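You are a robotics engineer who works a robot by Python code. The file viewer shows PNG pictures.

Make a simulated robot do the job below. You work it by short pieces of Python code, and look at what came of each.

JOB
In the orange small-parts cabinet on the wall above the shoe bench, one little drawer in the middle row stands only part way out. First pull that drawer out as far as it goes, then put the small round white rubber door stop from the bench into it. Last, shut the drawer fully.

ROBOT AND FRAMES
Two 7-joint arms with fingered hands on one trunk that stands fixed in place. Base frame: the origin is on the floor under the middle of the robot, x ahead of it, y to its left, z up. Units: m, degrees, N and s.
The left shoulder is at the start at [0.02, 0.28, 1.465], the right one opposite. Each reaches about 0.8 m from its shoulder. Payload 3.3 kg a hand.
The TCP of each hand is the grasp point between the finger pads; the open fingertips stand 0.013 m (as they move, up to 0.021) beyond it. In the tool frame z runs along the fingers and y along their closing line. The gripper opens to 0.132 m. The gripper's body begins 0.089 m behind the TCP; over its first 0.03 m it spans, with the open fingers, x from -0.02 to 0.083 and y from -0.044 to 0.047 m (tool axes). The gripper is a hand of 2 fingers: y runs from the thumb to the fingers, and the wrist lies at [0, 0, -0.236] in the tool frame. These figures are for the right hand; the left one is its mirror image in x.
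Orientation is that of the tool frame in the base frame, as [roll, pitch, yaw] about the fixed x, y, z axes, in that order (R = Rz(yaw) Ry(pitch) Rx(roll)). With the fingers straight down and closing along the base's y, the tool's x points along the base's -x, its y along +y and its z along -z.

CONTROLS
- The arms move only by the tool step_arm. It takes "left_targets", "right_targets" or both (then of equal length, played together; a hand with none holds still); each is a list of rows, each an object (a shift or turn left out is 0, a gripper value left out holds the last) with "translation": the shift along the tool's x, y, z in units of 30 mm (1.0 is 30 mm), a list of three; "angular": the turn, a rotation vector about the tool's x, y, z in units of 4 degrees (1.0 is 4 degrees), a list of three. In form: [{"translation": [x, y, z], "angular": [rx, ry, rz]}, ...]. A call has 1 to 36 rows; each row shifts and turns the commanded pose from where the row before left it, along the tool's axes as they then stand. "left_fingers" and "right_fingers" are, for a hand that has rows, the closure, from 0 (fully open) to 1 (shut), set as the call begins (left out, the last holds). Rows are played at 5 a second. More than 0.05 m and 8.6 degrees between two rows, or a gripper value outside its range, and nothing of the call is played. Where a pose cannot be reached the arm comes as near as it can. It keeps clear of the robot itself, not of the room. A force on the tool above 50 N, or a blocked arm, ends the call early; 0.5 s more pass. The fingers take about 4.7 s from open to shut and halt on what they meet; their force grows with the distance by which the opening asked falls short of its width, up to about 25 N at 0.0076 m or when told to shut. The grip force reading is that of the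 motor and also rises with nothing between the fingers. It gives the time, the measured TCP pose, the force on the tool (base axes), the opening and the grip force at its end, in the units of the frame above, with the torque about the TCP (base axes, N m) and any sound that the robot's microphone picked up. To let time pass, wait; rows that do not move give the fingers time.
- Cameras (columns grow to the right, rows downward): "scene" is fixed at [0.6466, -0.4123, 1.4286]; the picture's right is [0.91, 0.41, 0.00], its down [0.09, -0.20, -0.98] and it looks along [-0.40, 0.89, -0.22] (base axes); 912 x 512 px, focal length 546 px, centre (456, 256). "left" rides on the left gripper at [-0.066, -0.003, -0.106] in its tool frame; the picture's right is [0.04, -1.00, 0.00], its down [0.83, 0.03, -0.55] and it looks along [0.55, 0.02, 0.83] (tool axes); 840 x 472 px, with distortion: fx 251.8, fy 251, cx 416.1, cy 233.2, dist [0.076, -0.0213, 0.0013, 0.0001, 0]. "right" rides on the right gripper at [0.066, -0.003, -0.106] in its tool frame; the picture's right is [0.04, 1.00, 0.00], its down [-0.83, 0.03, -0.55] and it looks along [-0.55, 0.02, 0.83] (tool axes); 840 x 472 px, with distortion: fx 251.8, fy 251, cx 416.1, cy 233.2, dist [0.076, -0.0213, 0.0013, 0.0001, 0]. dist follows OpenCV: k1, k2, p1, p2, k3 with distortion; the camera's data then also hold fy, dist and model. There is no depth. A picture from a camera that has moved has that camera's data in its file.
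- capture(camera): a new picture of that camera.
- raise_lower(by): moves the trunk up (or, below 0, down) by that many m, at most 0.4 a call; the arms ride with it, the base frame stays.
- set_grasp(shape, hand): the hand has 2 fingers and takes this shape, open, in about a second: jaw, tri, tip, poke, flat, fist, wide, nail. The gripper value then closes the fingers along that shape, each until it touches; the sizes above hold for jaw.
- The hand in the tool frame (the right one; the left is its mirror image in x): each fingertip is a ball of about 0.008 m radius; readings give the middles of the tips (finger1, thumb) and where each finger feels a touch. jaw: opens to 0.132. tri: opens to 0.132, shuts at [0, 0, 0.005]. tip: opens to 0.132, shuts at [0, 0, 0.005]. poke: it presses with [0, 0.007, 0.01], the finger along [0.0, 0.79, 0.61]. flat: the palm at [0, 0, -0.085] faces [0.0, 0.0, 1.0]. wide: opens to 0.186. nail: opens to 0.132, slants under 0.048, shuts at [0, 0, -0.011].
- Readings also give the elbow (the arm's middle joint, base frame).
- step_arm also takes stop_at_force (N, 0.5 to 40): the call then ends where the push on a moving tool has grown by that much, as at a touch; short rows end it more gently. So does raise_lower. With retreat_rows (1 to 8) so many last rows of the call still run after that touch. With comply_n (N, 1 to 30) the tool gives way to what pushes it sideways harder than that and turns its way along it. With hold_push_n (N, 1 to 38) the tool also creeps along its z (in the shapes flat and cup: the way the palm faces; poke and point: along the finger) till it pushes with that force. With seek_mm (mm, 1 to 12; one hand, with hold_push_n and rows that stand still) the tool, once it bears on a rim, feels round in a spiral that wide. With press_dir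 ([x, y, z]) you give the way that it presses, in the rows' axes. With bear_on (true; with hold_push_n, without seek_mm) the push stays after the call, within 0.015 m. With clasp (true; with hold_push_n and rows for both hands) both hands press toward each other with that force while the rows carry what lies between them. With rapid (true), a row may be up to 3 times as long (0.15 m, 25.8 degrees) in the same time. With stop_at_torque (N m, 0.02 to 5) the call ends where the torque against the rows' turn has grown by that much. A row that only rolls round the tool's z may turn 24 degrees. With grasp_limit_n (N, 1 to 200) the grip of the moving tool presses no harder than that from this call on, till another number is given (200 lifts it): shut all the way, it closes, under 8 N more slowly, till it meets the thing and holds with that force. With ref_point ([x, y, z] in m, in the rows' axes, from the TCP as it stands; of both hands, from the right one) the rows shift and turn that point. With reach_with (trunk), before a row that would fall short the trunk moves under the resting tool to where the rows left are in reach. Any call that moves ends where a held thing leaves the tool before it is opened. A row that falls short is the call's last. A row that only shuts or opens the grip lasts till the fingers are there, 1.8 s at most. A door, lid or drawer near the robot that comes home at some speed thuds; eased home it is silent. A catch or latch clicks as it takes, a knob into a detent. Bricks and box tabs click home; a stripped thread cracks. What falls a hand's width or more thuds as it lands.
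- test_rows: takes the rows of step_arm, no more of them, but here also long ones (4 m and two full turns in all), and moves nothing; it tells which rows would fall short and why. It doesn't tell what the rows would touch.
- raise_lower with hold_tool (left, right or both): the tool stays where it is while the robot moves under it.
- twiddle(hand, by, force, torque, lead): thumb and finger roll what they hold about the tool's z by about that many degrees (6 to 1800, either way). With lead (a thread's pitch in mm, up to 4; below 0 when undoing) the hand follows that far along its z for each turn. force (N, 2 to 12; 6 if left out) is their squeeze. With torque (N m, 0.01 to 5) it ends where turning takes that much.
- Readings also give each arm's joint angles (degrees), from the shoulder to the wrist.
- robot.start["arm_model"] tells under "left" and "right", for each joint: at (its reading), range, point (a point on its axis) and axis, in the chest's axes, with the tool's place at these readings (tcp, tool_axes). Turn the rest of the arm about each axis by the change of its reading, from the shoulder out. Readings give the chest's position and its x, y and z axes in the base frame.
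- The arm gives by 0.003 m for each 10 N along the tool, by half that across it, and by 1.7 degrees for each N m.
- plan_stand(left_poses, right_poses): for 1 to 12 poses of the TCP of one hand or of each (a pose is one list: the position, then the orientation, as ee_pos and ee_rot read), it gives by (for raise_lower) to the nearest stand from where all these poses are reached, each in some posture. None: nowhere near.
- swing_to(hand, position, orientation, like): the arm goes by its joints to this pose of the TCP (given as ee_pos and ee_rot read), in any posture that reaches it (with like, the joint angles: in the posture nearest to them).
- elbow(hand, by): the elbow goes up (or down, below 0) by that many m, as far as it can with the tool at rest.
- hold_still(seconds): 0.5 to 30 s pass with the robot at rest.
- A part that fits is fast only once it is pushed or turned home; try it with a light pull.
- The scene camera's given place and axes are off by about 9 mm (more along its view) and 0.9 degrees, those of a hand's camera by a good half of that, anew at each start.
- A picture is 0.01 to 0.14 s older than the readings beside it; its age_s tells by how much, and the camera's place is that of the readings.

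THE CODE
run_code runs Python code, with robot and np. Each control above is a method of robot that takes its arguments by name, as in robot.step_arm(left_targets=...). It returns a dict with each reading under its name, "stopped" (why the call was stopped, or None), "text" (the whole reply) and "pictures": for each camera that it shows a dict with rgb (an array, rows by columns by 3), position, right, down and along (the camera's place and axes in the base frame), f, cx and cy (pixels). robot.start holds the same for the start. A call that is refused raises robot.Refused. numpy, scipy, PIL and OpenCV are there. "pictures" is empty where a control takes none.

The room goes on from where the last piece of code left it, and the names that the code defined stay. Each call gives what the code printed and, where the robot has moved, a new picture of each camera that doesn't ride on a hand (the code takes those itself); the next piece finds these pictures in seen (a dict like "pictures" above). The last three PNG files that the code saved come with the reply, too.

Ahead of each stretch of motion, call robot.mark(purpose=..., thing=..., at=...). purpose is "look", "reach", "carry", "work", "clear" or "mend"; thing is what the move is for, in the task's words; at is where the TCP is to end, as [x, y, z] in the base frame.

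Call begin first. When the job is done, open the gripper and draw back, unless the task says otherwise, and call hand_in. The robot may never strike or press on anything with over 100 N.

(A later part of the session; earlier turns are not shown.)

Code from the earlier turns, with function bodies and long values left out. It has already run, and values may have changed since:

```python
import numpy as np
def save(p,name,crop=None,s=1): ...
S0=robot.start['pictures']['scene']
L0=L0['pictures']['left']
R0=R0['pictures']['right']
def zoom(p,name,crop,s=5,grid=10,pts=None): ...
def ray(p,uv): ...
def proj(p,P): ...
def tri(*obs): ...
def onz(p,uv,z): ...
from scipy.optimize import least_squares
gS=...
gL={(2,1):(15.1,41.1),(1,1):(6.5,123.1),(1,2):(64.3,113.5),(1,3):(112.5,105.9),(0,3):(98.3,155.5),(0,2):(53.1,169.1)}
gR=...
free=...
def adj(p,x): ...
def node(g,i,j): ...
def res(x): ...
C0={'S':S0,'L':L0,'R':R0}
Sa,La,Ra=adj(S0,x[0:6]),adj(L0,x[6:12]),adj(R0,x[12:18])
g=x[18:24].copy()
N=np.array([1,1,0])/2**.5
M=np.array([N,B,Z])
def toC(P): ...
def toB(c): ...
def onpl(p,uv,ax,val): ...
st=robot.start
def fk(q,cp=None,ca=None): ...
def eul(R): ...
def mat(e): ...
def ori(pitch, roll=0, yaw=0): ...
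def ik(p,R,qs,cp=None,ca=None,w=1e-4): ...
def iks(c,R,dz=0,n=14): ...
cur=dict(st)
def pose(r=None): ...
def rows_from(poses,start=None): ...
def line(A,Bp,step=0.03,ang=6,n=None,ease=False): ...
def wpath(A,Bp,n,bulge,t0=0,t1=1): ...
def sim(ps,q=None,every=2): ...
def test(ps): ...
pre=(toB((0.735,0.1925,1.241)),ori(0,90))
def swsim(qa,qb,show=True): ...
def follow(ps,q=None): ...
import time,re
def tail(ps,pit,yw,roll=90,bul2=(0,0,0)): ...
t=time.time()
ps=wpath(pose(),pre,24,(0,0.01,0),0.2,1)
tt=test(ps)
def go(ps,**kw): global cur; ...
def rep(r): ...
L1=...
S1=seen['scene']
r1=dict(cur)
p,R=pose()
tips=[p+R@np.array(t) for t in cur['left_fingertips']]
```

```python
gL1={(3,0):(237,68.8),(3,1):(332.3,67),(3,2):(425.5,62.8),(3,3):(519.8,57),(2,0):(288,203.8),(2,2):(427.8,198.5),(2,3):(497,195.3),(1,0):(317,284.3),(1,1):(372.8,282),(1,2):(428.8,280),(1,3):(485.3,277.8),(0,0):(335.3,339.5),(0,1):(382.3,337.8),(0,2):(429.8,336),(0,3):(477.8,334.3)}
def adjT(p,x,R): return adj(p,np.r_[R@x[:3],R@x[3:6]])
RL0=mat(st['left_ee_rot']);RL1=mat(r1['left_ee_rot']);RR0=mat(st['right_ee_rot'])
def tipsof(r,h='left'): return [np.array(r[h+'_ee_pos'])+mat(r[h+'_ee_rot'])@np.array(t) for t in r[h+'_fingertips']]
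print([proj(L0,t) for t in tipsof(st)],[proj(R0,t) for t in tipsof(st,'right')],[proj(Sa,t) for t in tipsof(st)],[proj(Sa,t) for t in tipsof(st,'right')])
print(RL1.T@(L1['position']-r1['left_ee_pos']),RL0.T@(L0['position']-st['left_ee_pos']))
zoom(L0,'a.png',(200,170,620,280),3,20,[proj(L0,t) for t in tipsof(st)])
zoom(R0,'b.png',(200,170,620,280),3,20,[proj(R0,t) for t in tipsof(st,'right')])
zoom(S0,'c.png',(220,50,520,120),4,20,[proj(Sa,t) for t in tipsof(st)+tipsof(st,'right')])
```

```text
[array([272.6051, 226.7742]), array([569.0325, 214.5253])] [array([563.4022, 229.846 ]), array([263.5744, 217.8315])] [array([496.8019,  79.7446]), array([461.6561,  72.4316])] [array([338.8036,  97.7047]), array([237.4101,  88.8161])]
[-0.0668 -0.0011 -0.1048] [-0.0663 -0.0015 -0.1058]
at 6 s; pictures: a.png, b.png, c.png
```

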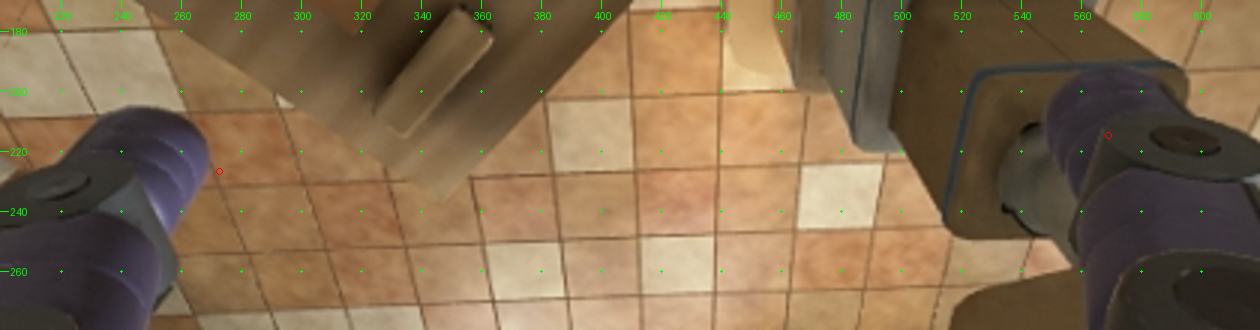

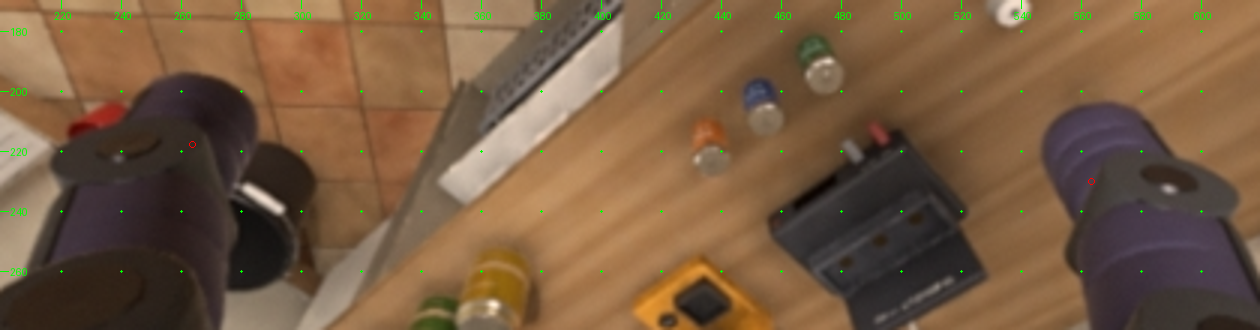

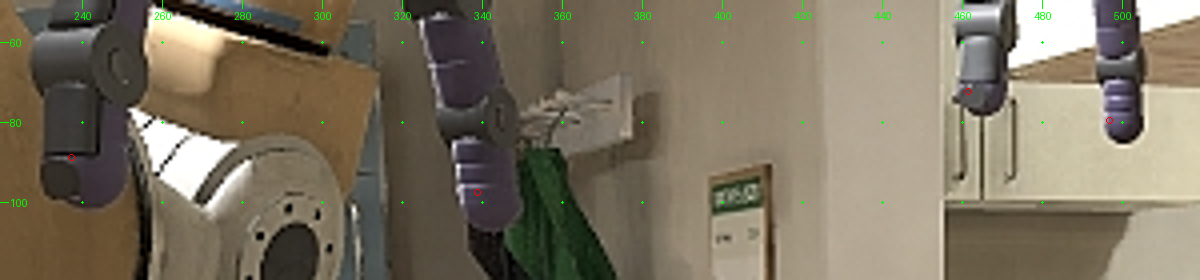

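```python
tipobs=[('L',tipsof(st)[0],(250,223),2.5),('L',tipsof(st)[1],(567,210),2.5),('R',tipsof(st,'right')[0],(565.5,222),2.5),('R',tipsof(st,'right')[1],(266,212.5),2.5),
('S',tipsof(st)[0],(500.3,80.3),1),('S',tipsof(st)[1],(465,72.5),1),('S',tipsof(st,'right')[0],(342.5,99),1.3),('S',tipsof(st,'right')[1],(241,92),1.5),
('S',tipsof(r1)[0],(551,207.5),1),('S',tipsof(r1)[1],(550,235.3),1),('L1',tipsof(r1)[0],(348.5,218),2.5),('L1',tipsof(r1)[1],(466,213),2.5)]
free.update({'BL':{'S':(566.3,221),'L':(128,71),'L1':(424.3,220.5)},'BR':{'S':(593,228.5),'R':(800,258),'L1':(421.5,73.5)},'TR':{'S':(594.5,200.7),'L1':(324,77.5)},
'tabR':{'S':(583.3,219),'L':(130.5,22),'L1':(398,136.5)}})
names=list(free)
def cams(x): return {'S':adj(S0,x[0:6]),'L':adjT(L0,x[6:12],RL0),'L1':adj(adjT(L1,x[6:12],RL1),x[-6:]),'R':adj(R0,x[12:18])}
def res(x):
    C=cams(x);g=x[18:24];r=[]
    for k,G in(('S',gS),('L',gL),('R',gR),('L1',gL1)):
        for ij,uv in G.items(): r+=list((proj(C[k],node(g,*ij))-uv)/0.6)
    for n,nm in enumerate(names):
        for k,uv in free[nm].items(): r+=list((proj(C[k],x[24+3*n:27+3*n])-uv)/0.8)
    for k,P,uv,s in tipobs: r+=list((proj(C[k],P)-uv)/s)
    r+=list(x[0:3]/0.007)+list(x[3:6]/0.01)
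    for o in(6,12): r+=list(x[o:o+3]/0.004)+list(x[o+3:o+6]/0.006)
    r+=list(x[-6:-3]/0.0007)+list(x[-3:]/0.002)
    return np.array(r)
C0['L1']=L1
x0=np.r_[np.zeros(18),g,np.concatenate([tri(*[(C0[k],uv) for k,uv in free[n].items()])[0] for n in names]),np.zeros(6)]
sol=least_squares(res,x0);x=sol.x
cov=np.linalg.inv(sol.jac.T@sol.jac);sd=np.sqrt(np.diag(cov))
print(sol.cost,len(sol.fun));print(x[:18].reshape(3,6),x[-6:]);print(x[18:24],np.degrees(x[21]),sd[18:24])
for n,nm in enumerate(names): print(nm,toC(x[24+3*n:27+3*n]),sd[24+3*n:27+3*n])
C=cams(x);g=x[18:24].copy();Sa,La,Ra,L1a=C['S'],C['L'],C['R'],C['L1'];mount=x[6:12].copy()
for ij in[(0,0),(6,0),(2,1),(3,1),(2,2),(3,2),(6,3)]: print(ij,toC(node(g,*ij)))
for k,P,uv,s in tipobs: print(k,proj(C[k],P)-uv)
for ob in[((La,(153,38)),(L1a,(399,143.5))),((La,(145,63.5)),(L1a,(402.5,195)))]:
    P,e=tri(*ob);print(toC(P),e)
```

```text
48.2465437475996 226
[[ 0.002   0.0049 -0.0027 -0.0109  0.0077 -0.0034]
 [ 0.0061 -0.0048  0.0041  0.01   -0.0035 -0.0016]
 [ 0.0013  0.0005  0.0022 -0.0017 -0.0083 -0.008 ]] [-0.0001  0.0003 -0.0001 -0.0003  0.0013  0.0004]
[ 0.2845  0.9172  1.3584 -0.7836  0.1049  0.0655] -44.89504311372409 [0.0008 0.0013 0.0006 0.0021 0.0003 0.0002]
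stop [ 0.5768 -0.0606  0.9234] [0.0012 0.0017 0.002 ]
tin [0.4977 0.0591 0.9176] [0.0012 0.0018 0.0022]
lea1 [0.5748 0.2104 0.9027] [0.0013 0.0022 0.0025]
lea2 [0.6508 0.21   0.9017] [0.0013 0.0023 0.0025]
lea3 [0.6517 0.3843 0.9043] [0.0015 0.003  0.0028]
lea4 [0.5745 0.3881 0.9015] [0.0015 0.0029 0.0028]
corner [0.3991 0.4978 0.8993] [0.0034 0.0038 0.0034]
BL [0.7991 0.2315 1.2323] [0.0008 0.0013 0.0008]
BR [0.8004 0.1377 1.2319] [0.0012 0.0015 0.0007]
TR [0.8009 0.1378 1.2861] [0.0013 0.0015 0.0008]
tabR [0.7982 0.1695 1.2474] [0.0007 0.001  0.0007]
(0, 0) [0.8498 0.4474 1.3584]
(6, 0) [ 0.8509 -0.182   1.3584]
(2, 1) [0.8502 0.2376 1.2929]
(3, 1) [0.8504 0.1327 1.2929]
(2, 2) [0.8502 0.2376 1.2274]
(3, 2) [0.8504 0.1327 1.2274]
(6, 3) [ 0.8509 -0.182   1.1619]
L [-0.0246 -0.4736]
L [-3.7947 -1.5928]
R [-2.1454  0.461 ]
R [-0.0777 -0.3526]
S [-0.0028 -0.269 ]
S [0.5176 0.4126]
S [-0.1611 -0.0157]
S [-0.4482 -1.3409]
S [0.3059 0.075 ]
S [0.2793 0.0623]
L1 [-0.6589  0.5049]
L1 [-0.7925  2.0262]
[0.7784 0.1692 1.246 ] [array([ 0.1, -0.5]), array([-0.2,  0.9])]
[0.7785 0.2008 1.2463] [array([-0. , -0.7]), array([-0.2,  1. ])]
at 6 s; pictures: none, as the robot has not moved
```

```python
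Gt=(toB((0.783,0.185,1.2455)),ori(0,90))
robot.mark(purpose='reach',thing='tab of the part-open drawer',at=Gt[0].tolist())
r=go(line(pose(),Gt,n=6,ease=True),left_fingers=0.83,stop_at_force=6)
def capL():
    p=robot.capture(camera='left')['pictures']['left'];return adjT(p,mount,pose()[1])
L2=capL();r2=dict(cur);zoom(L2,'a.png',(240,60,600,340),3,0)
S2=adj(robot.capture(camera='scene')['pictures']['scene'],x[0:6]);zoom(S2,'b.png',(520,175,640,265),8,0)
```

```text
stopped None t 8.5
C [0.7832 0.185  1.2462] z [ 1.      0.0035 -0.0017] y [0.0017 0.     1.    ]
F [-0.3536  0.6364 -0.5   ] w 0.0219 g 0.0 tips [[0.0, 0.0187, 0.0049], [0.0001, -0.0193, 0.0047]]
q [58.7, -6.3, 115.9, 98.5, -55.9, -36.3, -44.6] el [0.3787 0.0068 1.302 ] chest [0.0034, 0.0037, 1.4648]
{"left joints allow a turn about the tool's z of": [220.0, -230.0]} []
at 9 s; pictures: scene, a.png, b.png
```

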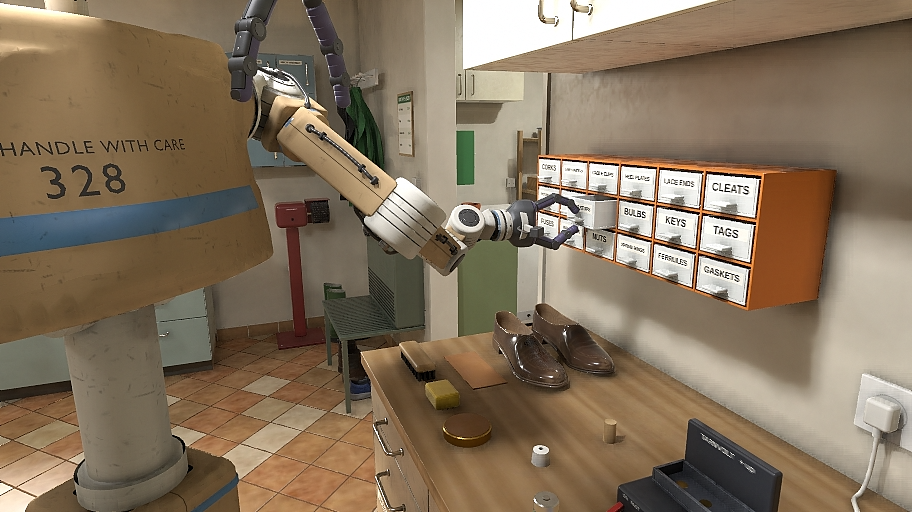

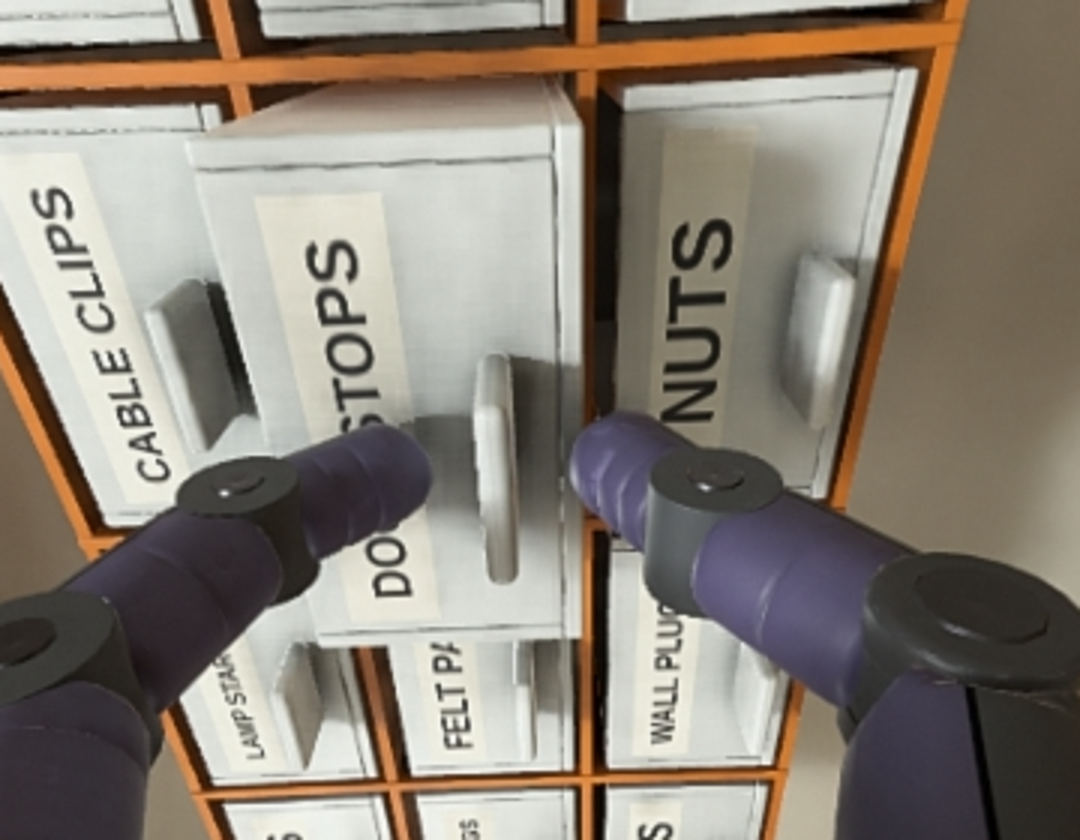

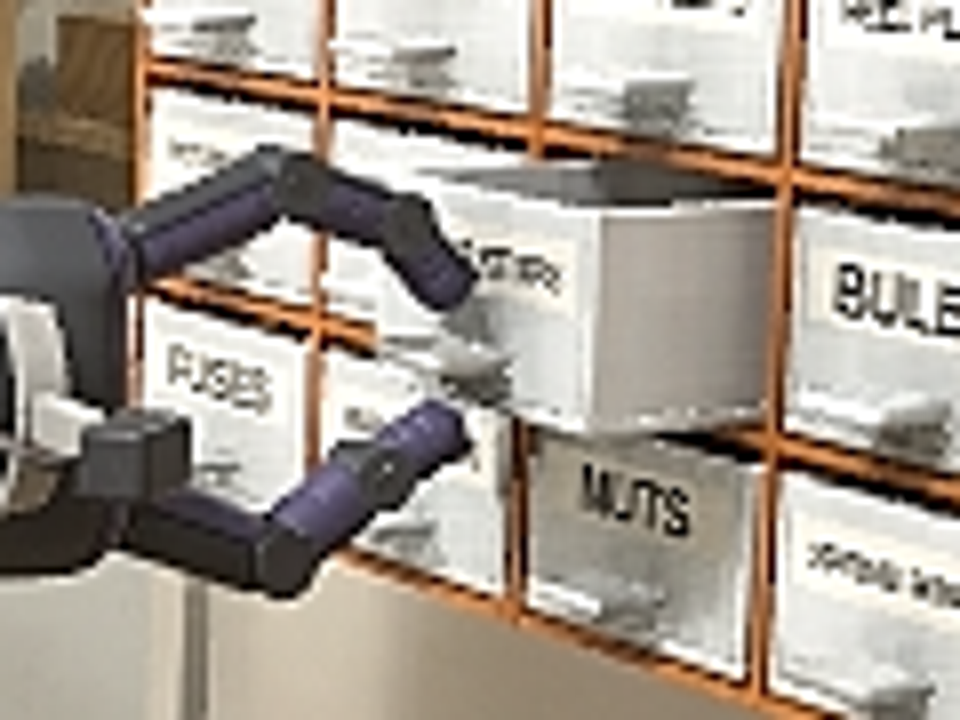

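```python
robot.mark(purpose='work',thing='part-open drawer: pinch its tab and pull it out',at=toB((0.72,0.185,1.246)).tolist())
still={'translation':[0,0,0],'angular':[0,0,0]}
r=robot.step_arm(left_targets=[still],left_fingers=1.0,grasp_limit_n=18);cur=r;rep(r)
L3=capL();zoom(L3,'a.png',(240,60,600,340),3,0)
```

```text
stopped None t 9.8
C [0.7823 0.186  1.2445] z [ 1.      0.0052 -0.0035] y [0.0035 0.     1.    ]
F [ 1.3435 -0.3536  0.1   ] w 0.0009 g 18.0 tips [[0.0, 0.0088, 0.0048], [-0.0003, -0.0071, 0.0047]]
q [58.7, -6.3, 115.9, 98.5, -55.8, -36.3, -44.6] el [0.3812 0.0078 1.3036] chest [0.0036, 0.0025, 1.4645]
{'left_mean force': [0.04, -0.04, -0.04], 'left_touch': [[0.0002, 0.0038, 0.0058], [0.0003, -0.0012, 0.0053]], 'right_mean force': [0.06, 0.06, -0.14], "left joints allow a turn about the tool's z of": [220.0, -230.0]} []
at 10 s; pictures: scene, a.png
```

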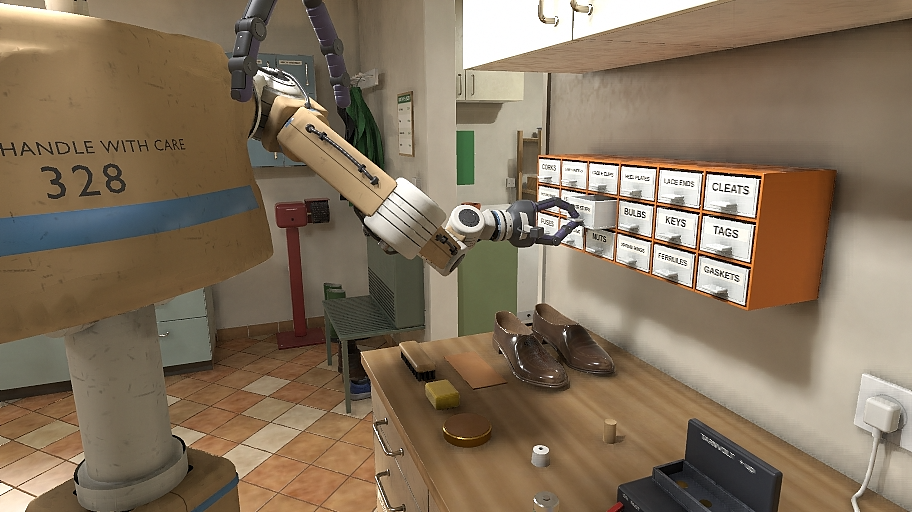

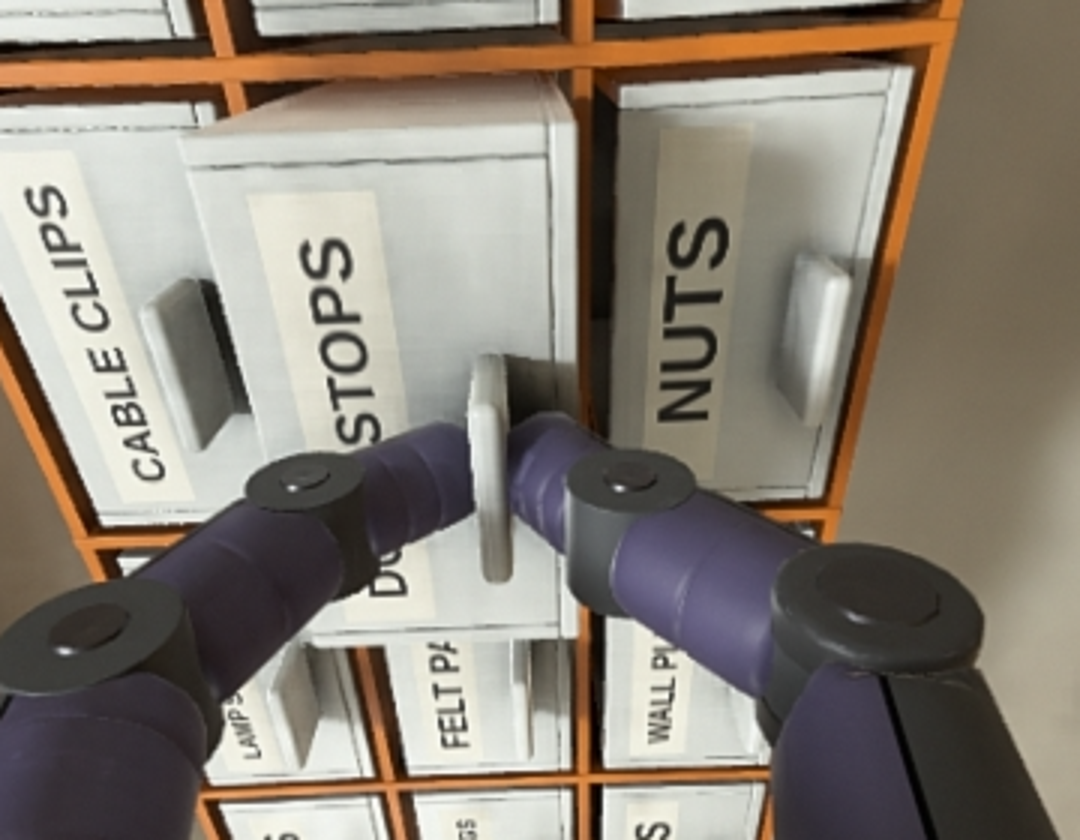

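```python
p,R=pose();a_grip=toC(p)[0]
ps=line((p,R),(p-N*0.075,R),n=19);print(test(ps))
r=go(ps,stop_at_force=6);print(r['text'])
L4=capL();zoom(L4,'a.png',(240,40,600,340),3,0)
S4=adj(robot.capture(camera='scene')['pictures']['scene'],x[0:6]);zoom(S4,'b.png',(490,175,640,265),7,0)
```

```text
every row is in reach
stopped stopped in row 18 (left hand): the force on the tool changed by as much as was asked; the commanded pose now lies on the row's line, as far along as the tool got t 13.9
C [0.7233 0.1859 1.2459] z [ 1.      0.0052 -0.0035] y [0.0035 0.     1.    ]
F [ 3.1113  0.     -0.3   ] w 0.001 g 18.0 tips [[-0.0003, 0.0089, 0.0039], [-0.0003, -0.0071, 0.0047]]
q [54.8, -12.5, 120.1, 112.6, -67.8, -34.7, -29.2] el [ 0.3441 -0.0048  1.2859] chest [0.0047, 0.0041, 1.4646]
{'left_touch': [[0.0, 0.0046, 0.0044], [0.0004, -0.0018, 0.0046]], "left joints allow a turn about the tool's z of": [100.0, -200.0], 'stopped in row 18 (left hand)': "the force on the tool changed by as much as was asked; the commanded pose now lies on the row's line, as far along as the tool got"} []
time_s: 13.9
left_ee_pos: [0.38, 0.6429, 1.2459]
left_ee_rot: [90.2, 0.0, 135.3]
left_contact_force: [2.2, 2.2, -0.3]
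left_wrist_torque: [-0.01, 0.06, 0.02]
left_width: 0.001
left_grip_force: 18.0
left_shape: jaw
left_fingertips: [[-0.0003, 0.0089, 0.0039], [-0.0003, -0.0071, 0.0047]]
left_touch: [[0.0, 0.0046, 0.0044], [0.0004, -0.0018, 0.0046]]
left_joint angles: [54.8, -12.5, 120.1, 112.6, -67.8, -34.7, -29.2]
left_elbow: [0.2467, 0.2399, 1.2859]
right_ee_pos: [0.2818, 0.0427, 1.4646]
right_ee_rot: [-179.9, -0.1, 180.0]
right_contact_force: [0.0, -0.9, -0.2]
right_wrist_torque: [0.01, 0.06, 0.03]
right_width: 0.1322
right_grip_force: 0.1
right_shape: jaw
right_fingertips: [[0.0, 0.0739, 0.005], [0.0011, -0.0741, 0.0045]]
right_joint angles: [160.9, -19.7, -117.9, 71.1, -48.7, 79.2, 105.4]
right_elbow: [0.1195, -0.1576, 1.7126]
left joints allow a turn about the tool's z of: [100.0, -200.0]
trunk travel left (down, up): [-0.746, 0.015]
chest position: [0.0047, 0.0041, 1.4646]
chest axes: [[1.0, 0.0, -0.0033], [0.0, 1.0, -0.003], [0.0033, 0.003, 1.0]]
stopped in row 18 (left hand): the force on the tool changed by as much as was asked; the commanded pose now lies on the row's line, as far along as the tool got
at 14 s; pictures: scene, a.png, b.png
```

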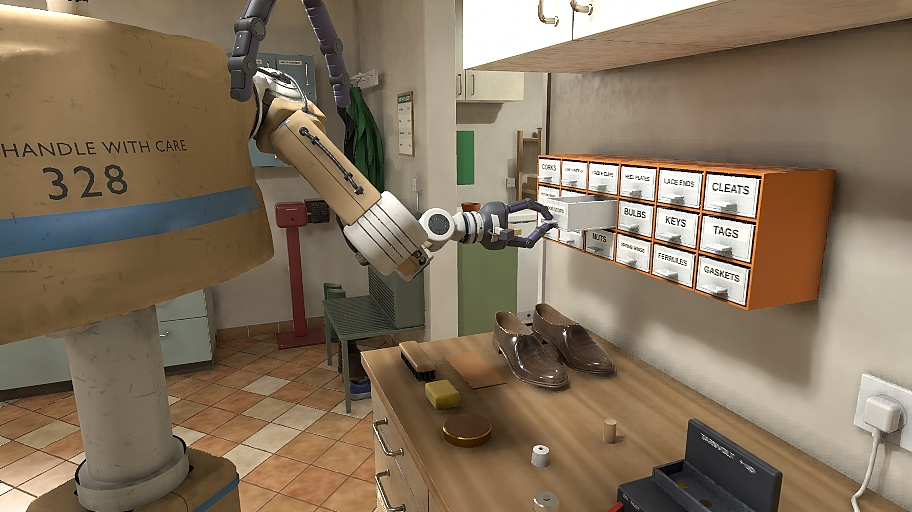

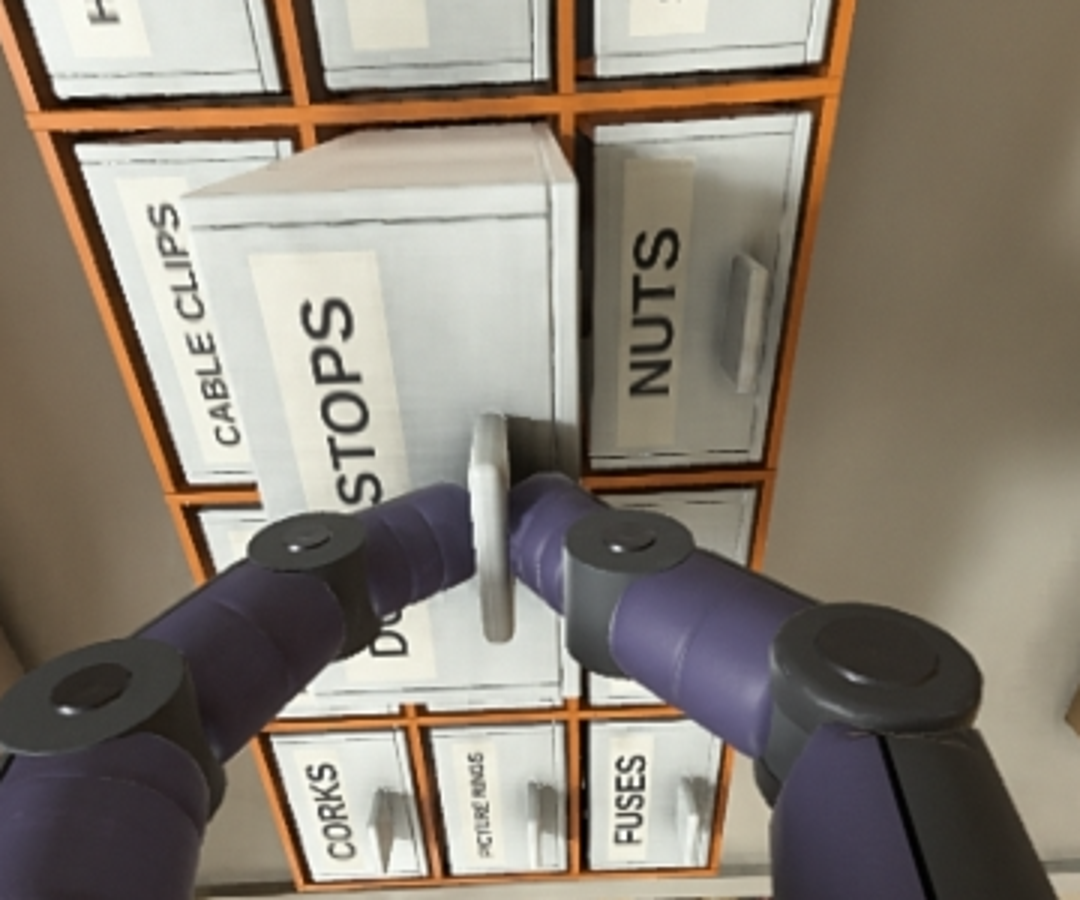

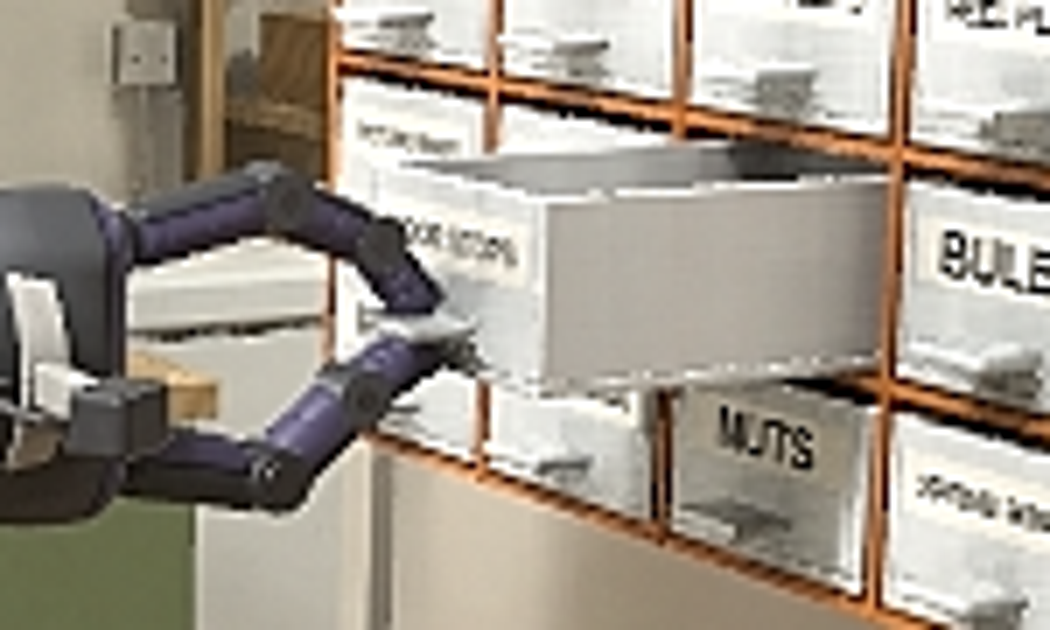

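```python
r4=dict(cur)
def intool(p,r,uv,xv):
    P,R=pose(r);o,d=ray(p,uv);o=R.T@(o-P);d=R.T@d;return o+d*(xv-o[0])/d[0]
for nm,p_,r_,uvs in[('38',L1a,r1,[(300.5,223.5),(496,218),(225,279),(588,269)]),('22',L2,r2,[(319,221.5),(478,219),(243,271),(568,261)]),('1',L3,r4,[(341.5,218.5),(449.5,218),(268,269),(533,259)])]:
    print(nm,[np.round(intool(p_,r_,uv,-0.011),4) for uv in uvs])
# outer outline at gap 22 (x=0)
for uv in[(299,226),(305,215),(500,220),(494,212),(599,268),(585,248)]: print(uv,intool(L2,r2,uv,-0.010))
af2=0.7995-0.059
for uv in[(300,105),(303.5,115.5),(422.5,111),(422,99.5),(432,100),(432.5,271),(426.5,268)]: print(uv,onpl(L4,uv,0,af2))
print('cab back',onpl(Sa,(836,169.5),1,-0.184))
aw=onpl(Sa,(836,169.5),1,-0.184)[0];zc=onpl(Sa,(760,42.5),0,aw)[2];print(zc,[onpl(Sa,uv,2,zc) for uv in[(470,68),(571,38.5),(700,0)]])
zoom(S2,'a.png',(520,185,590,255),14,10,[proj(Sa,t) for t in tipsof(r2)])
zoom(S2,'b.png',(340,150,600,300),4,20,[proj(Sa,t) for t in fk(r2['left_joint angles'],r2['chest position'],r2['chest axes'])[2]])
```

```text
38 [array([-0.011 ,  0.0395, -0.0158]), array([-0.011 , -0.0354, -0.0173]), array([-0.011 ,  0.0493, -0.0455]), array([-0.011 , -0.0521, -0.0469])]
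22 [array([-0.011 ,  0.0314, -0.0162]), array([-0.011 , -0.0291, -0.019 ]), array([-0.011 ,  0.0446, -0.0434]), array([-0.011 , -0.0488, -0.0444])]
1 [array([-0.011 ,  0.0245,  0.0473]), array([-0.011 , -0.0184,  0.0444]), array([-0.011 ,  0.0393,  0.0181]), array([-0.011 , -0.0399,  0.0182])]
(299, 226) [-0.01    0.0389 -0.0173]
(305, 215) [-0.01    0.0397 -0.0087]
(500, 220) [-0.01   -0.0374 -0.0187]
(494, 212) [-0.01   -0.0368 -0.0124]
(599, 268) [-0.01   -0.0561 -0.0465]
(585, 248) [-0.01   -0.0575 -0.0374]
(300, 105) [0.7405 0.1375 1.2863]
(303.5, 115.5) [0.7405 0.1413 1.286 ]
(422.5, 111) [0.7405 0.1413 1.2358]
(422, 99.5) [0.7405 0.137  1.2359]
(432, 100) [0.7405 0.1374 1.2318]
(432.5, 271) [0.7405 0.2325 1.2319]
(426.5, 268) [0.7405 0.2298 1.2356]
cab back [ 0.998  -0.184   1.3599]
1.5602778882943846 [array([0.6779, 0.4644, 1.5603]), array([0.6667, 0.0307, 1.5603]), array([ 0.6566, -0.2405,  1.5603])]
at 14 s; pictures: a.png, b.png
```

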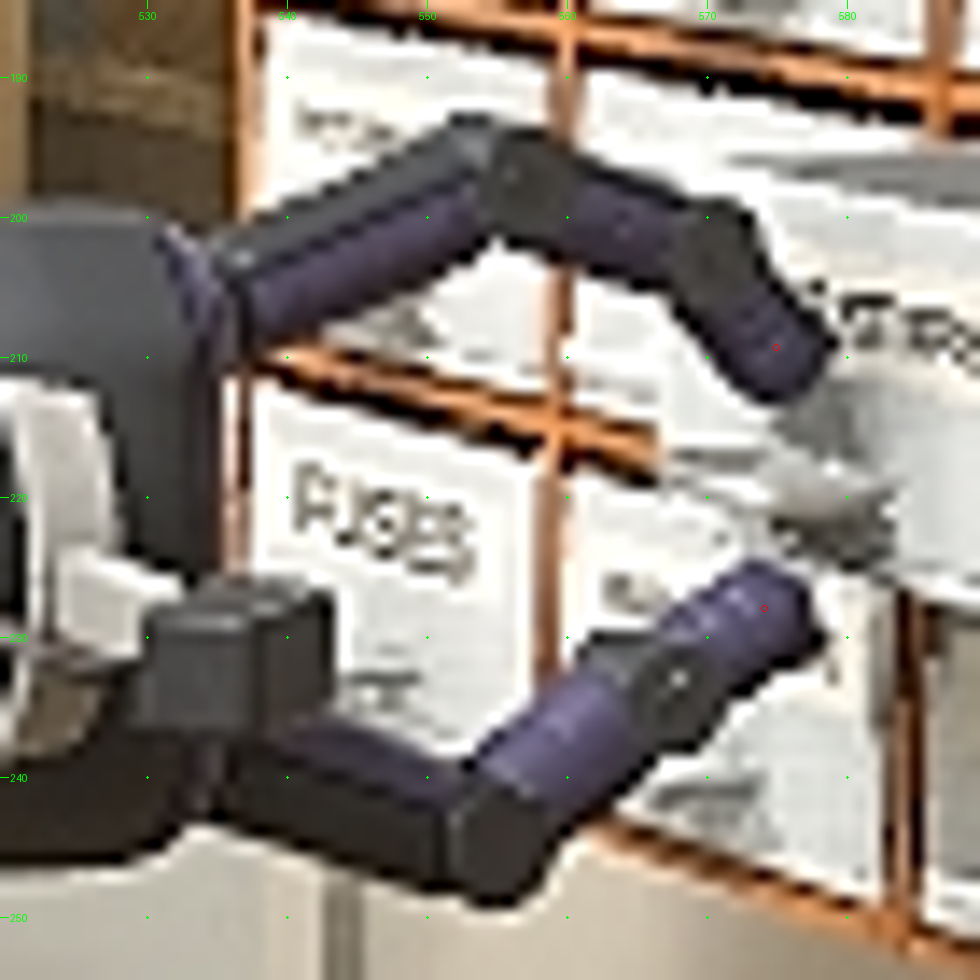

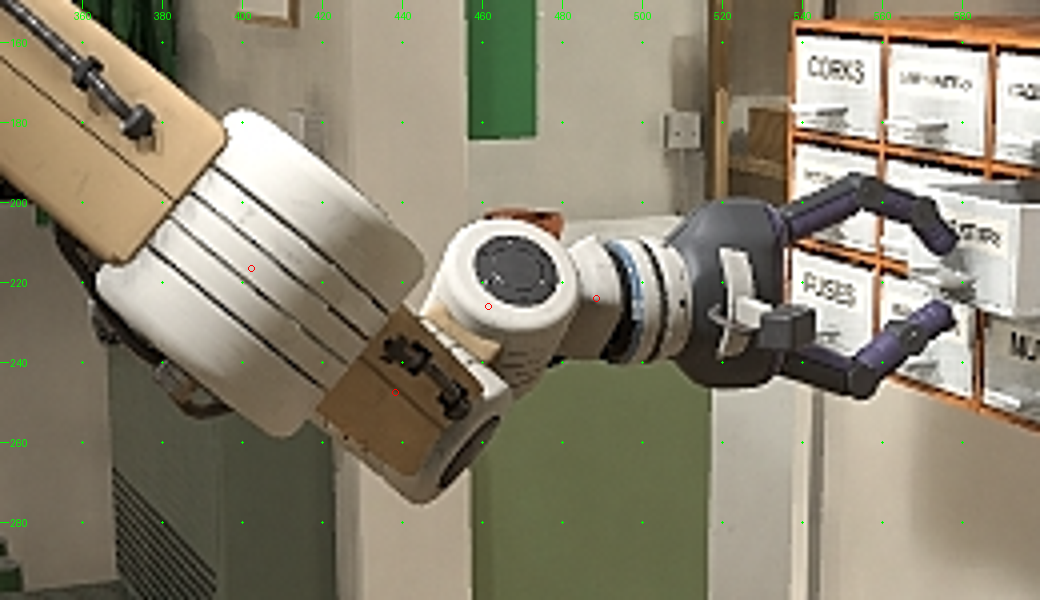

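```python
def fing(w):
    t=(w-0.022)/0.018;pts=[]
    for s in(1,-1):
        K=[(w/2+0.008,0.005,0.0085),(0.0303+0.0072*t,-0.016,0.0095),(0.047+0.004*t,-0.044-0.002*t,0.0115),(0.029,-0.093,0.012)]
        for A_,B_ in zip(K[:-1],K[1:]):
            for u in np.linspace(0,1,9):
                y,z,rr=np.array(A_)*(1-u)+np.array(B_)*u;pts.append([0,s*y,z,rr])
    pts+=[[-0.068,0,-0.108,0.025],[0,0.022,-0.115,0.026],[0,-0.022,-0.115,0.026],[0,0,-0.236,0.066]]
    return np.array(pts)
boxes=np.array([[[af2,0.1374,1.232],[af2+0.004,0.2327,1.2863]],[[af2,0.1374,1.232],[0.87,0.1413,1.2863]],[[af2,0.229,1.232],[0.87,0.2327,1.2863]],
[[0.845,-0.18,1.29],[1,0.45,1.36]],[[0.823,0.169,1.309],[0.85,0.201,1.314]],[[0.823,0.064,1.309],[0.85,0.096,1.314]],[[0.823,0.274,1.309],[0.85,0.306,1.314]],[[0.665,-1,1.56],[1,0.5,2.2]],[[af2,0.1374,1.232],[0.87,0.2327,1.236]]])
def clear(c,Rc,w,detail=False):
    F=fing(w);P=c+F[:,:3]@Rc.T
    d=np.maximum(boxes[None,:,0]-P[:,None],P[:,None]-boxes[None,:,1])
    D=np.linalg.norm(np.maximum(d,0),axis=2)+np.minimum(d.max(2),0)-F[:,3:4]
    return D.min(0) if detail else D.min()
from scipy.optimize import minimize
for pit in(45,50,55,60,65):
    for yw in(0,-15,-25,-35,-45):
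        Rc=M@ori(pit,0,yw);best=None
        for a0 in(0.79,0.81):
            s=minimize(lambda c:c[2]*100,[a0,0.185,1.285],constraints=[{'type':'ineq','fun':lambda c:100*np.r_[clear(c,Rc,0.034,True)-0.002,0.815-c[0]]}],method='SLSQP')
            if s.success and(best is None or s.x[2]<best[2]): best=s.x
        if best is not None:
            w=best-Rc[:,2]*0.236
            print(pit,yw,best,'tip h',round(best[2]+Rc[2,2]*0.005-1.236,4),'wrist',w,round(np.linalg.norm(w-[0.212,0.184,1.465]),3))
```

```text
45 0 [0.79   0.1852 1.2824] tip h 0.0429 wrist [0.6231 0.1852 1.4493] 0.411
45 -15 [0.79   0.182  1.2813] tip h 0.0417 wrist [0.6288 0.2252 1.4481] 0.419
45 -25 [0.79   0.1791 1.2789] tip h 0.0394 wrist [0.6388 0.2497 1.4458] 0.432
45 -35 [0.81   0.1751 1.2751] tip h 0.0356 wrist [0.6733 0.2708 1.442 ] 0.47
45 -45 [0.81   0.172  1.2714] tip h 0.0319 wrist [0.692  0.29   1.4383] 0.492
50 0 [0.79   0.1851 1.2815] tip h 0.0417 wrist [0.6383 0.1851 1.4623] 0.426
50 -15 [0.79   0.1824 1.2801] tip h 0.0403 wrist [0.6435 0.2216 1.4609] 0.433
50 -25 [0.79   0.1797 1.2775] tip h 0.0377 wrist [0.6525 0.2438 1.4583] 0.445
50 -35 [0.81   0.1759 1.2731] tip h 0.0333 wrist [0.6857 0.2629 1.4539] 0.48
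50 -45 [0.81   0.1718 1.2679] tip h 0.028 wrist [0.7027 0.279  1.4486] 0.5
55 0 [0.79   0.1852 1.2807] tip h 0.0406 wrist [0.6546 0.1852 1.4741] 0.443
55 -15 [0.79   0.1827 1.2791] tip h 0.039 wrist [0.6592 0.2178 1.4724] 0.449
55 -25 [0.79   0.1803 1.2762] tip h 0.0361 wrist [0.6673 0.2375 1.4695] 0.458
55 -35 [0.81   0.1768 1.2712] tip h 0.0311 wrist [0.6991 0.2544 1.4646] 0.492
55 -45 [-1.1630e+02  1.5227e+05 -1.0102e+08] tip h -101024468.3503 wrist [-1.1640e+02  1.5227e+05 -1.0102e+08] 101024583.141
60 -15 [0.79   0.1831 1.2782] tip h 0.0379 wrist [0.676  0.2136 1.4826] 0.465
60 -25 [ 1.3410e-01  5.8313e+07 -1.0904e+08] tip h -109043256.8948 wrist [ 2.7155e-02  5.8313e+07 -1.0904e+08] 123656296.826
60 -35 [0.7907 0.1778 1.2697] tip h 0.0293 wrist [0.694  0.2455 1.474 ] 0.486
60 -45 [0.8007 0.1728 1.2614] tip h 0.0211 wrist [0.7173 0.2563 1.4658] 0.51
65 -15 [0.79   0.1834 1.2776] tip h 0.037 wrist [0.6937 0.2092 1.4915] 0.483
65 -25 [0.79   0.1816 1.274 ] tip h 0.0335 wrist [0.6996 0.2238 1.4879] 0.49
65 -35 [0.79   0.1789 1.2684] tip h 0.0279 wrist [0.7083 0.2361 1.4823] 0.499
65 -45 [0.8016 0.1746 1.2595] tip h 0.0189 wrist [0.7311 0.2451 1.4734] 0.523
at 14 s; pictures: none, as the robot has not moved
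```

```python
def bestpose(pit,yw,w=0.034,m=0.002):
    Rc=M@ori(pit,0,yw);best=None
    for a0,b0 in((0.8,0.172),(0.805,0.165),(0.795,0.175)):
        s=minimize(lambda c:c[2]*100,[a0,b0,1.275],bounds=[(0.77,0.82),(0.158,0.2),(1.24,1.3)],constraints=[{'type':'ineq','fun':lambda c:100*(clear(c,Rc,w,True)-m)}],method='SLSQP')
        if s.success and(best is None or s.x[2]<best[2]): best=s.x
    return best,Rc
for pit in(50,55,60,65):
    for yw in(-45,-50,-55,-60,-70):
        best,Rc=bestpose(pit,yw)
        if best is not None:
            w=best-Rc[:,2]*0.236
            print(pit,yw,best,'tip h',round(best[2]+Rc[2,2]*0.005-1.236,4),'wrist',w,round(np.linalg.norm(w-[0.212,0.184,1.465]),3))
stopC=np.array([0.5768,-0.0606,0.9234])
def plan(pit,yw,pyw):
    p,R=pose();ps=[(p-N*0.035,R)]
    Rg=ori(pit,0,yw);G=toB(stopC+[0,0,-0.007])-Rg[:,2]*0.005
    ps+=wpath(ps[-1],(G-Rg[:,2]*0.07,Rg),18,(0,0,0))
    best,Rc=bestpose(pit,pyw)
    ps+=[(G,Rg),(G+[0,0,0.06],Rg),(toB((0.66,0.05,1.25)),ori(45,0,pyw)),(toB((0.72,0.12,1.325)),ori(40,0,pyw)),(toB((0.80,0.172,1.325)),ori(40,0,pyw)),(toB(best),ori(pit,0,pyw)),(toB((0.80,0.172,1.315)),ori(42,0,pyw)),(toB((0.70,0.185,1.315)),ori(35,0,-30)),(toB((0.70,0.185,1.27)),ori(25,0,-15)),(toB((0.84,0.185,1.27)),ori(25,0,-15))]
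    return ps
for a_ in[(60,-45,-45),(55,-45,-50),(65,-45,-45),(60,-60,-50)]:
    ps=plan(*a_);print(a_,len(ps),test(ps))
q=sim(plan(60,-45,-45),every=1)
```

```text
50 -45 [0.8018 0.1718 1.2679] tip h 0.028 wrist [0.6945 0.279  1.4486] 0.492
50 -50 [0.8058 0.1703 1.2654] tip h 0.0255 wrist [0.7083 0.2865 1.4462] 0.507
50 -55 [0.8075 0.1711 1.2646] tip h 0.0247 wrist [0.7205 0.2954 1.4454] 0.521
50 -60 [0.8031 0.172  1.2688] tip h 0.029 wrist [0.7272 0.3034 1.4496] 0.529
50 -70 [0.7948 0.1777 1.2766] tip h 0.0368 wrist [0.7429 0.3202 1.4574] 0.548
55 -45 [0.8022 0.1715 1.264 ] tip h 0.0239 wrist [0.7065 0.2672 1.4573] 0.502
55 -50 [0.8077 0.1701 1.261 ] tip h 0.0209 wrist [0.7207 0.2738 1.4543] 0.517
55 -55 [0.8057 0.1736 1.2625] tip h 0.0224 wrist [0.7281 0.2845 1.4558] 0.526
55 -60 [0.8015 0.1683 1.2673] tip h 0.0272 wrist [0.7338 0.2855 1.4607] 0.532
55 -70 [0.7937 0.1817 1.2759] tip h 0.0358 wrist [0.7474 0.3089 1.4692] 0.55
60 -45 [0.805  0.1728 1.2614] tip h 0.0211 wrist [0.7216 0.2563 1.4658] 0.515
60 -50 [0.808  0.1698 1.2562] tip h 0.0159 wrist [0.7322 0.2602 1.4606] 0.526
60 -55 [0.8038 0.174  1.2607] tip h 0.0204 wrist [0.7361 0.2707 1.4651] 0.531
60 -60 [0.7998 0.172  1.2661] tip h 0.0258 wrist [0.7408 0.2742 1.4705] 0.536
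60 -70 [0.7926 0.1826 1.2754] tip h 0.0351 wrist [0.7522 0.2935 1.4798] 0.551
65 -45 [0.8    0.1746 1.2595] tip h 0.0189 wrist [0.7295 0.2451 1.4734] 0.521
65 -50 [0.8058 0.1715 1.2532] tip h 0.0127 wrist [0.7416 0.2479 1.4671] 0.533
65 -55 [0.8018 0.175  1.2597] tip h 0.0191 wrist [0.7446 0.2567 1.4736] 0.538
65 -60 [0.7981 0.1747 1.2655] tip h 0.0249 wrist [0.7482 0.2611 1.4794] 0.542
65 -70 [0.7914 0.1959 1.2756] tip h 0.0351 wrist [0.7573 0.2896 1.4895] 0.556
(60, -45, -45) 29 every row is in reach
(55, -45, -50) 29 every row is in reach
(65, -45, -45) 29 every row is in reach
(60, -60, -50) 29 every row is in reach
1 [0.688 0.186 1.246] [ 52. -16. 122. 119. -72. -32. -22.] 0.0 el [ 0.33 -0.01  1.28] wr [0.45 0.18 1.25]
2 [0.688 0.181 1.226] [ 54. -17. 123. 118. -69. -35. -23.] 0.0 el [ 0.33 -0.02  1.28] wr [0.45 0.18 1.24]
3 [0.687 0.174 1.206] [ 56. -18. 124. 117. -65. -38. -25.] 0.0 el [ 0.32 -0.02  1.29] wr [0.45 0.17 1.24]
4 [0.685 0.167 1.187] [ 58. -19. 125. 117. -61. -40. -27.] 0.0 el [ 0.32 -0.03  1.3 ] wr [0.45 0.16 1.24]
5 [0.682 0.159 1.167] [ 60. -21. 126. 116. -56. -43. -30.] 0.0 el [ 0.32 -0.04  1.31] wr [0.46 0.15 1.23]
6 [0.678 0.15  1.148] [ 62. -22. 127. 116. -51. -45. -33.] 0.0 el [ 0.32 -0.05  1.32] wr [0.46 0.15 1.23]
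7 [0.672 0.14  1.13 ] [ 65. -22. 129. 115. -45. -47. -37.] 0.0 el [ 0.32 -0.05  1.33] wr [0.46 0.14 1.23]
8 [0.666 0.13  1.112] [ 68. -22. 131. 114. -39. -49. -42.] 0.0 el [ 0.33 -0.06  1.34] wr [0.46 0.13 1.22]
9 [0.659 0.118 1.094] [ 71. -22. 133. 114. -32. -50. -47.] 0.0 el [ 0.33 -0.06  1.36] wr [0.46 0.12 1.22]
10 [0.65  0.106 1.078] [ 73. -22. 134. 113. -25. -51. -51.] 0.0 el [ 0.33 -0.06  1.37] wr [0.46 0.12 1.22]
11 [0.641 0.093 1.062] [ 75. -22. 134. 112. -17. -51. -56.] 0.0 el [ 0.34 -0.07  1.37] wr [0.46 0.11 1.21]
12 [0.632 0.079 1.048] [ 76. -22. 134. 111.  -9. -51. -60.] 0.0 el [ 0.34 -0.07  1.38] wr [0.46 0.1  1.21]
13 [0.621 0.064 1.035] [ 77. -22. 133. 110.  -1. -51. -63.] 0.0 el [ 0.34 -0.07  1.38] wr [0.46 0.09 1.21]
14 [0.61  0.049 1.022] [ 78. -22. 132. 108.   7. -50. -66.] 0.0 el [ 0.34 -0.07  1.39] wr [0.46 0.09 1.2 ]
15 [0.599 0.033 1.011] [ 78. -22. 132. 107.  14. -50. -68.] 0.0 el [ 0.34 -0.07  1.39] wr [0.46 0.08 1.2 ]
16 [0.587 0.017 1.002] [ 79. -21. 132. 105.  21. -49. -70.] 0.0 el [ 0.35 -0.07  1.39] wr [0.46 0.07 1.2 ]
17 [0.575 0.    0.994] [ 79. -20. 132. 103.  27. -48. -71.] 0.0 el [ 0.35 -0.07  1.39] wr [0.46 0.06 1.19]
18 [ 0.563 -0.017  0.987] [ 79. -20. 132. 101.  32. -47. -72.] 0.0 el [ 0.35 -0.06  1.39] wr [0.47 0.06 1.19]
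19 [ 0.55  -0.034  0.981] [ 79. -19. 132.  99.  37. -46. -73.] 0.0 el [ 0.36 -0.06  1.39] wr [0.47 0.05 1.19]
20 [ 0.575 -0.059  0.921] [ 72. -13. 137.  78.  24. -36. -64.] 0.0 el [ 0.37 -0.04  1.35] wr [0.49 0.02 1.13]
21 [ 0.575 -0.059  0.981] [ 81. -17. 133.  92.  34. -39. -70.] 0.0 el [ 0.37 -0.06  1.4 ] wr [0.49 0.02 1.19]
22 [0.66 0.05 1.25] [ 119.   10.  114.  115.   77.  -23. -126.] 0.0 el [0.45 0.06 1.59] wr [0.54 0.17 1.42]
23 [0.72  0.12  1.325] [ 128.   24.  104.   97.   82.  -12. -122.] 0.0 el [0.46 0.14 1.62] wr [0.59 0.25 1.48]
24 [0.8   0.172 1.325] [ 128.   42.  112.   62.   74.   -1. -105.] 0.0 el [0.48 0.22 1.58] wr [0.67 0.3  1.48]
25 [0.805 0.173 1.261] [118.  46. 127.  40.  64.  25. -93.] 0.0 el [0.49 0.22 1.54] wr [0.72 0.26 1.47]
26 [0.8   0.172 1.315] [ 131.   43.  116.   63.   68.    5. -108.] 0.0 el [0.48 0.23 1.58] wr [0.68 0.3  1.47]
27 [0.7   0.185 1.315] [ 139.   29.  105.  115.   72.  -19. -134.] 0.0 el [0.45 0.19 1.64] wr [0.53 0.28 1.45]
28 [0.7   0.185 1.27 ] [ 132.   38.  122.  125.   73.  -50. -147.] 0.0 el [0.47 0.21 1.6 ] wr [0.49 0.24 1.37]
29 [0.84  0.185 1.27 ] [ 130.   41.  138.   89.   34.  -33. -109.] 0.0 el [0.48 0.21 1.58] wr [0.63 0.24 1.37]
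at 14 s; pictures: scene
```

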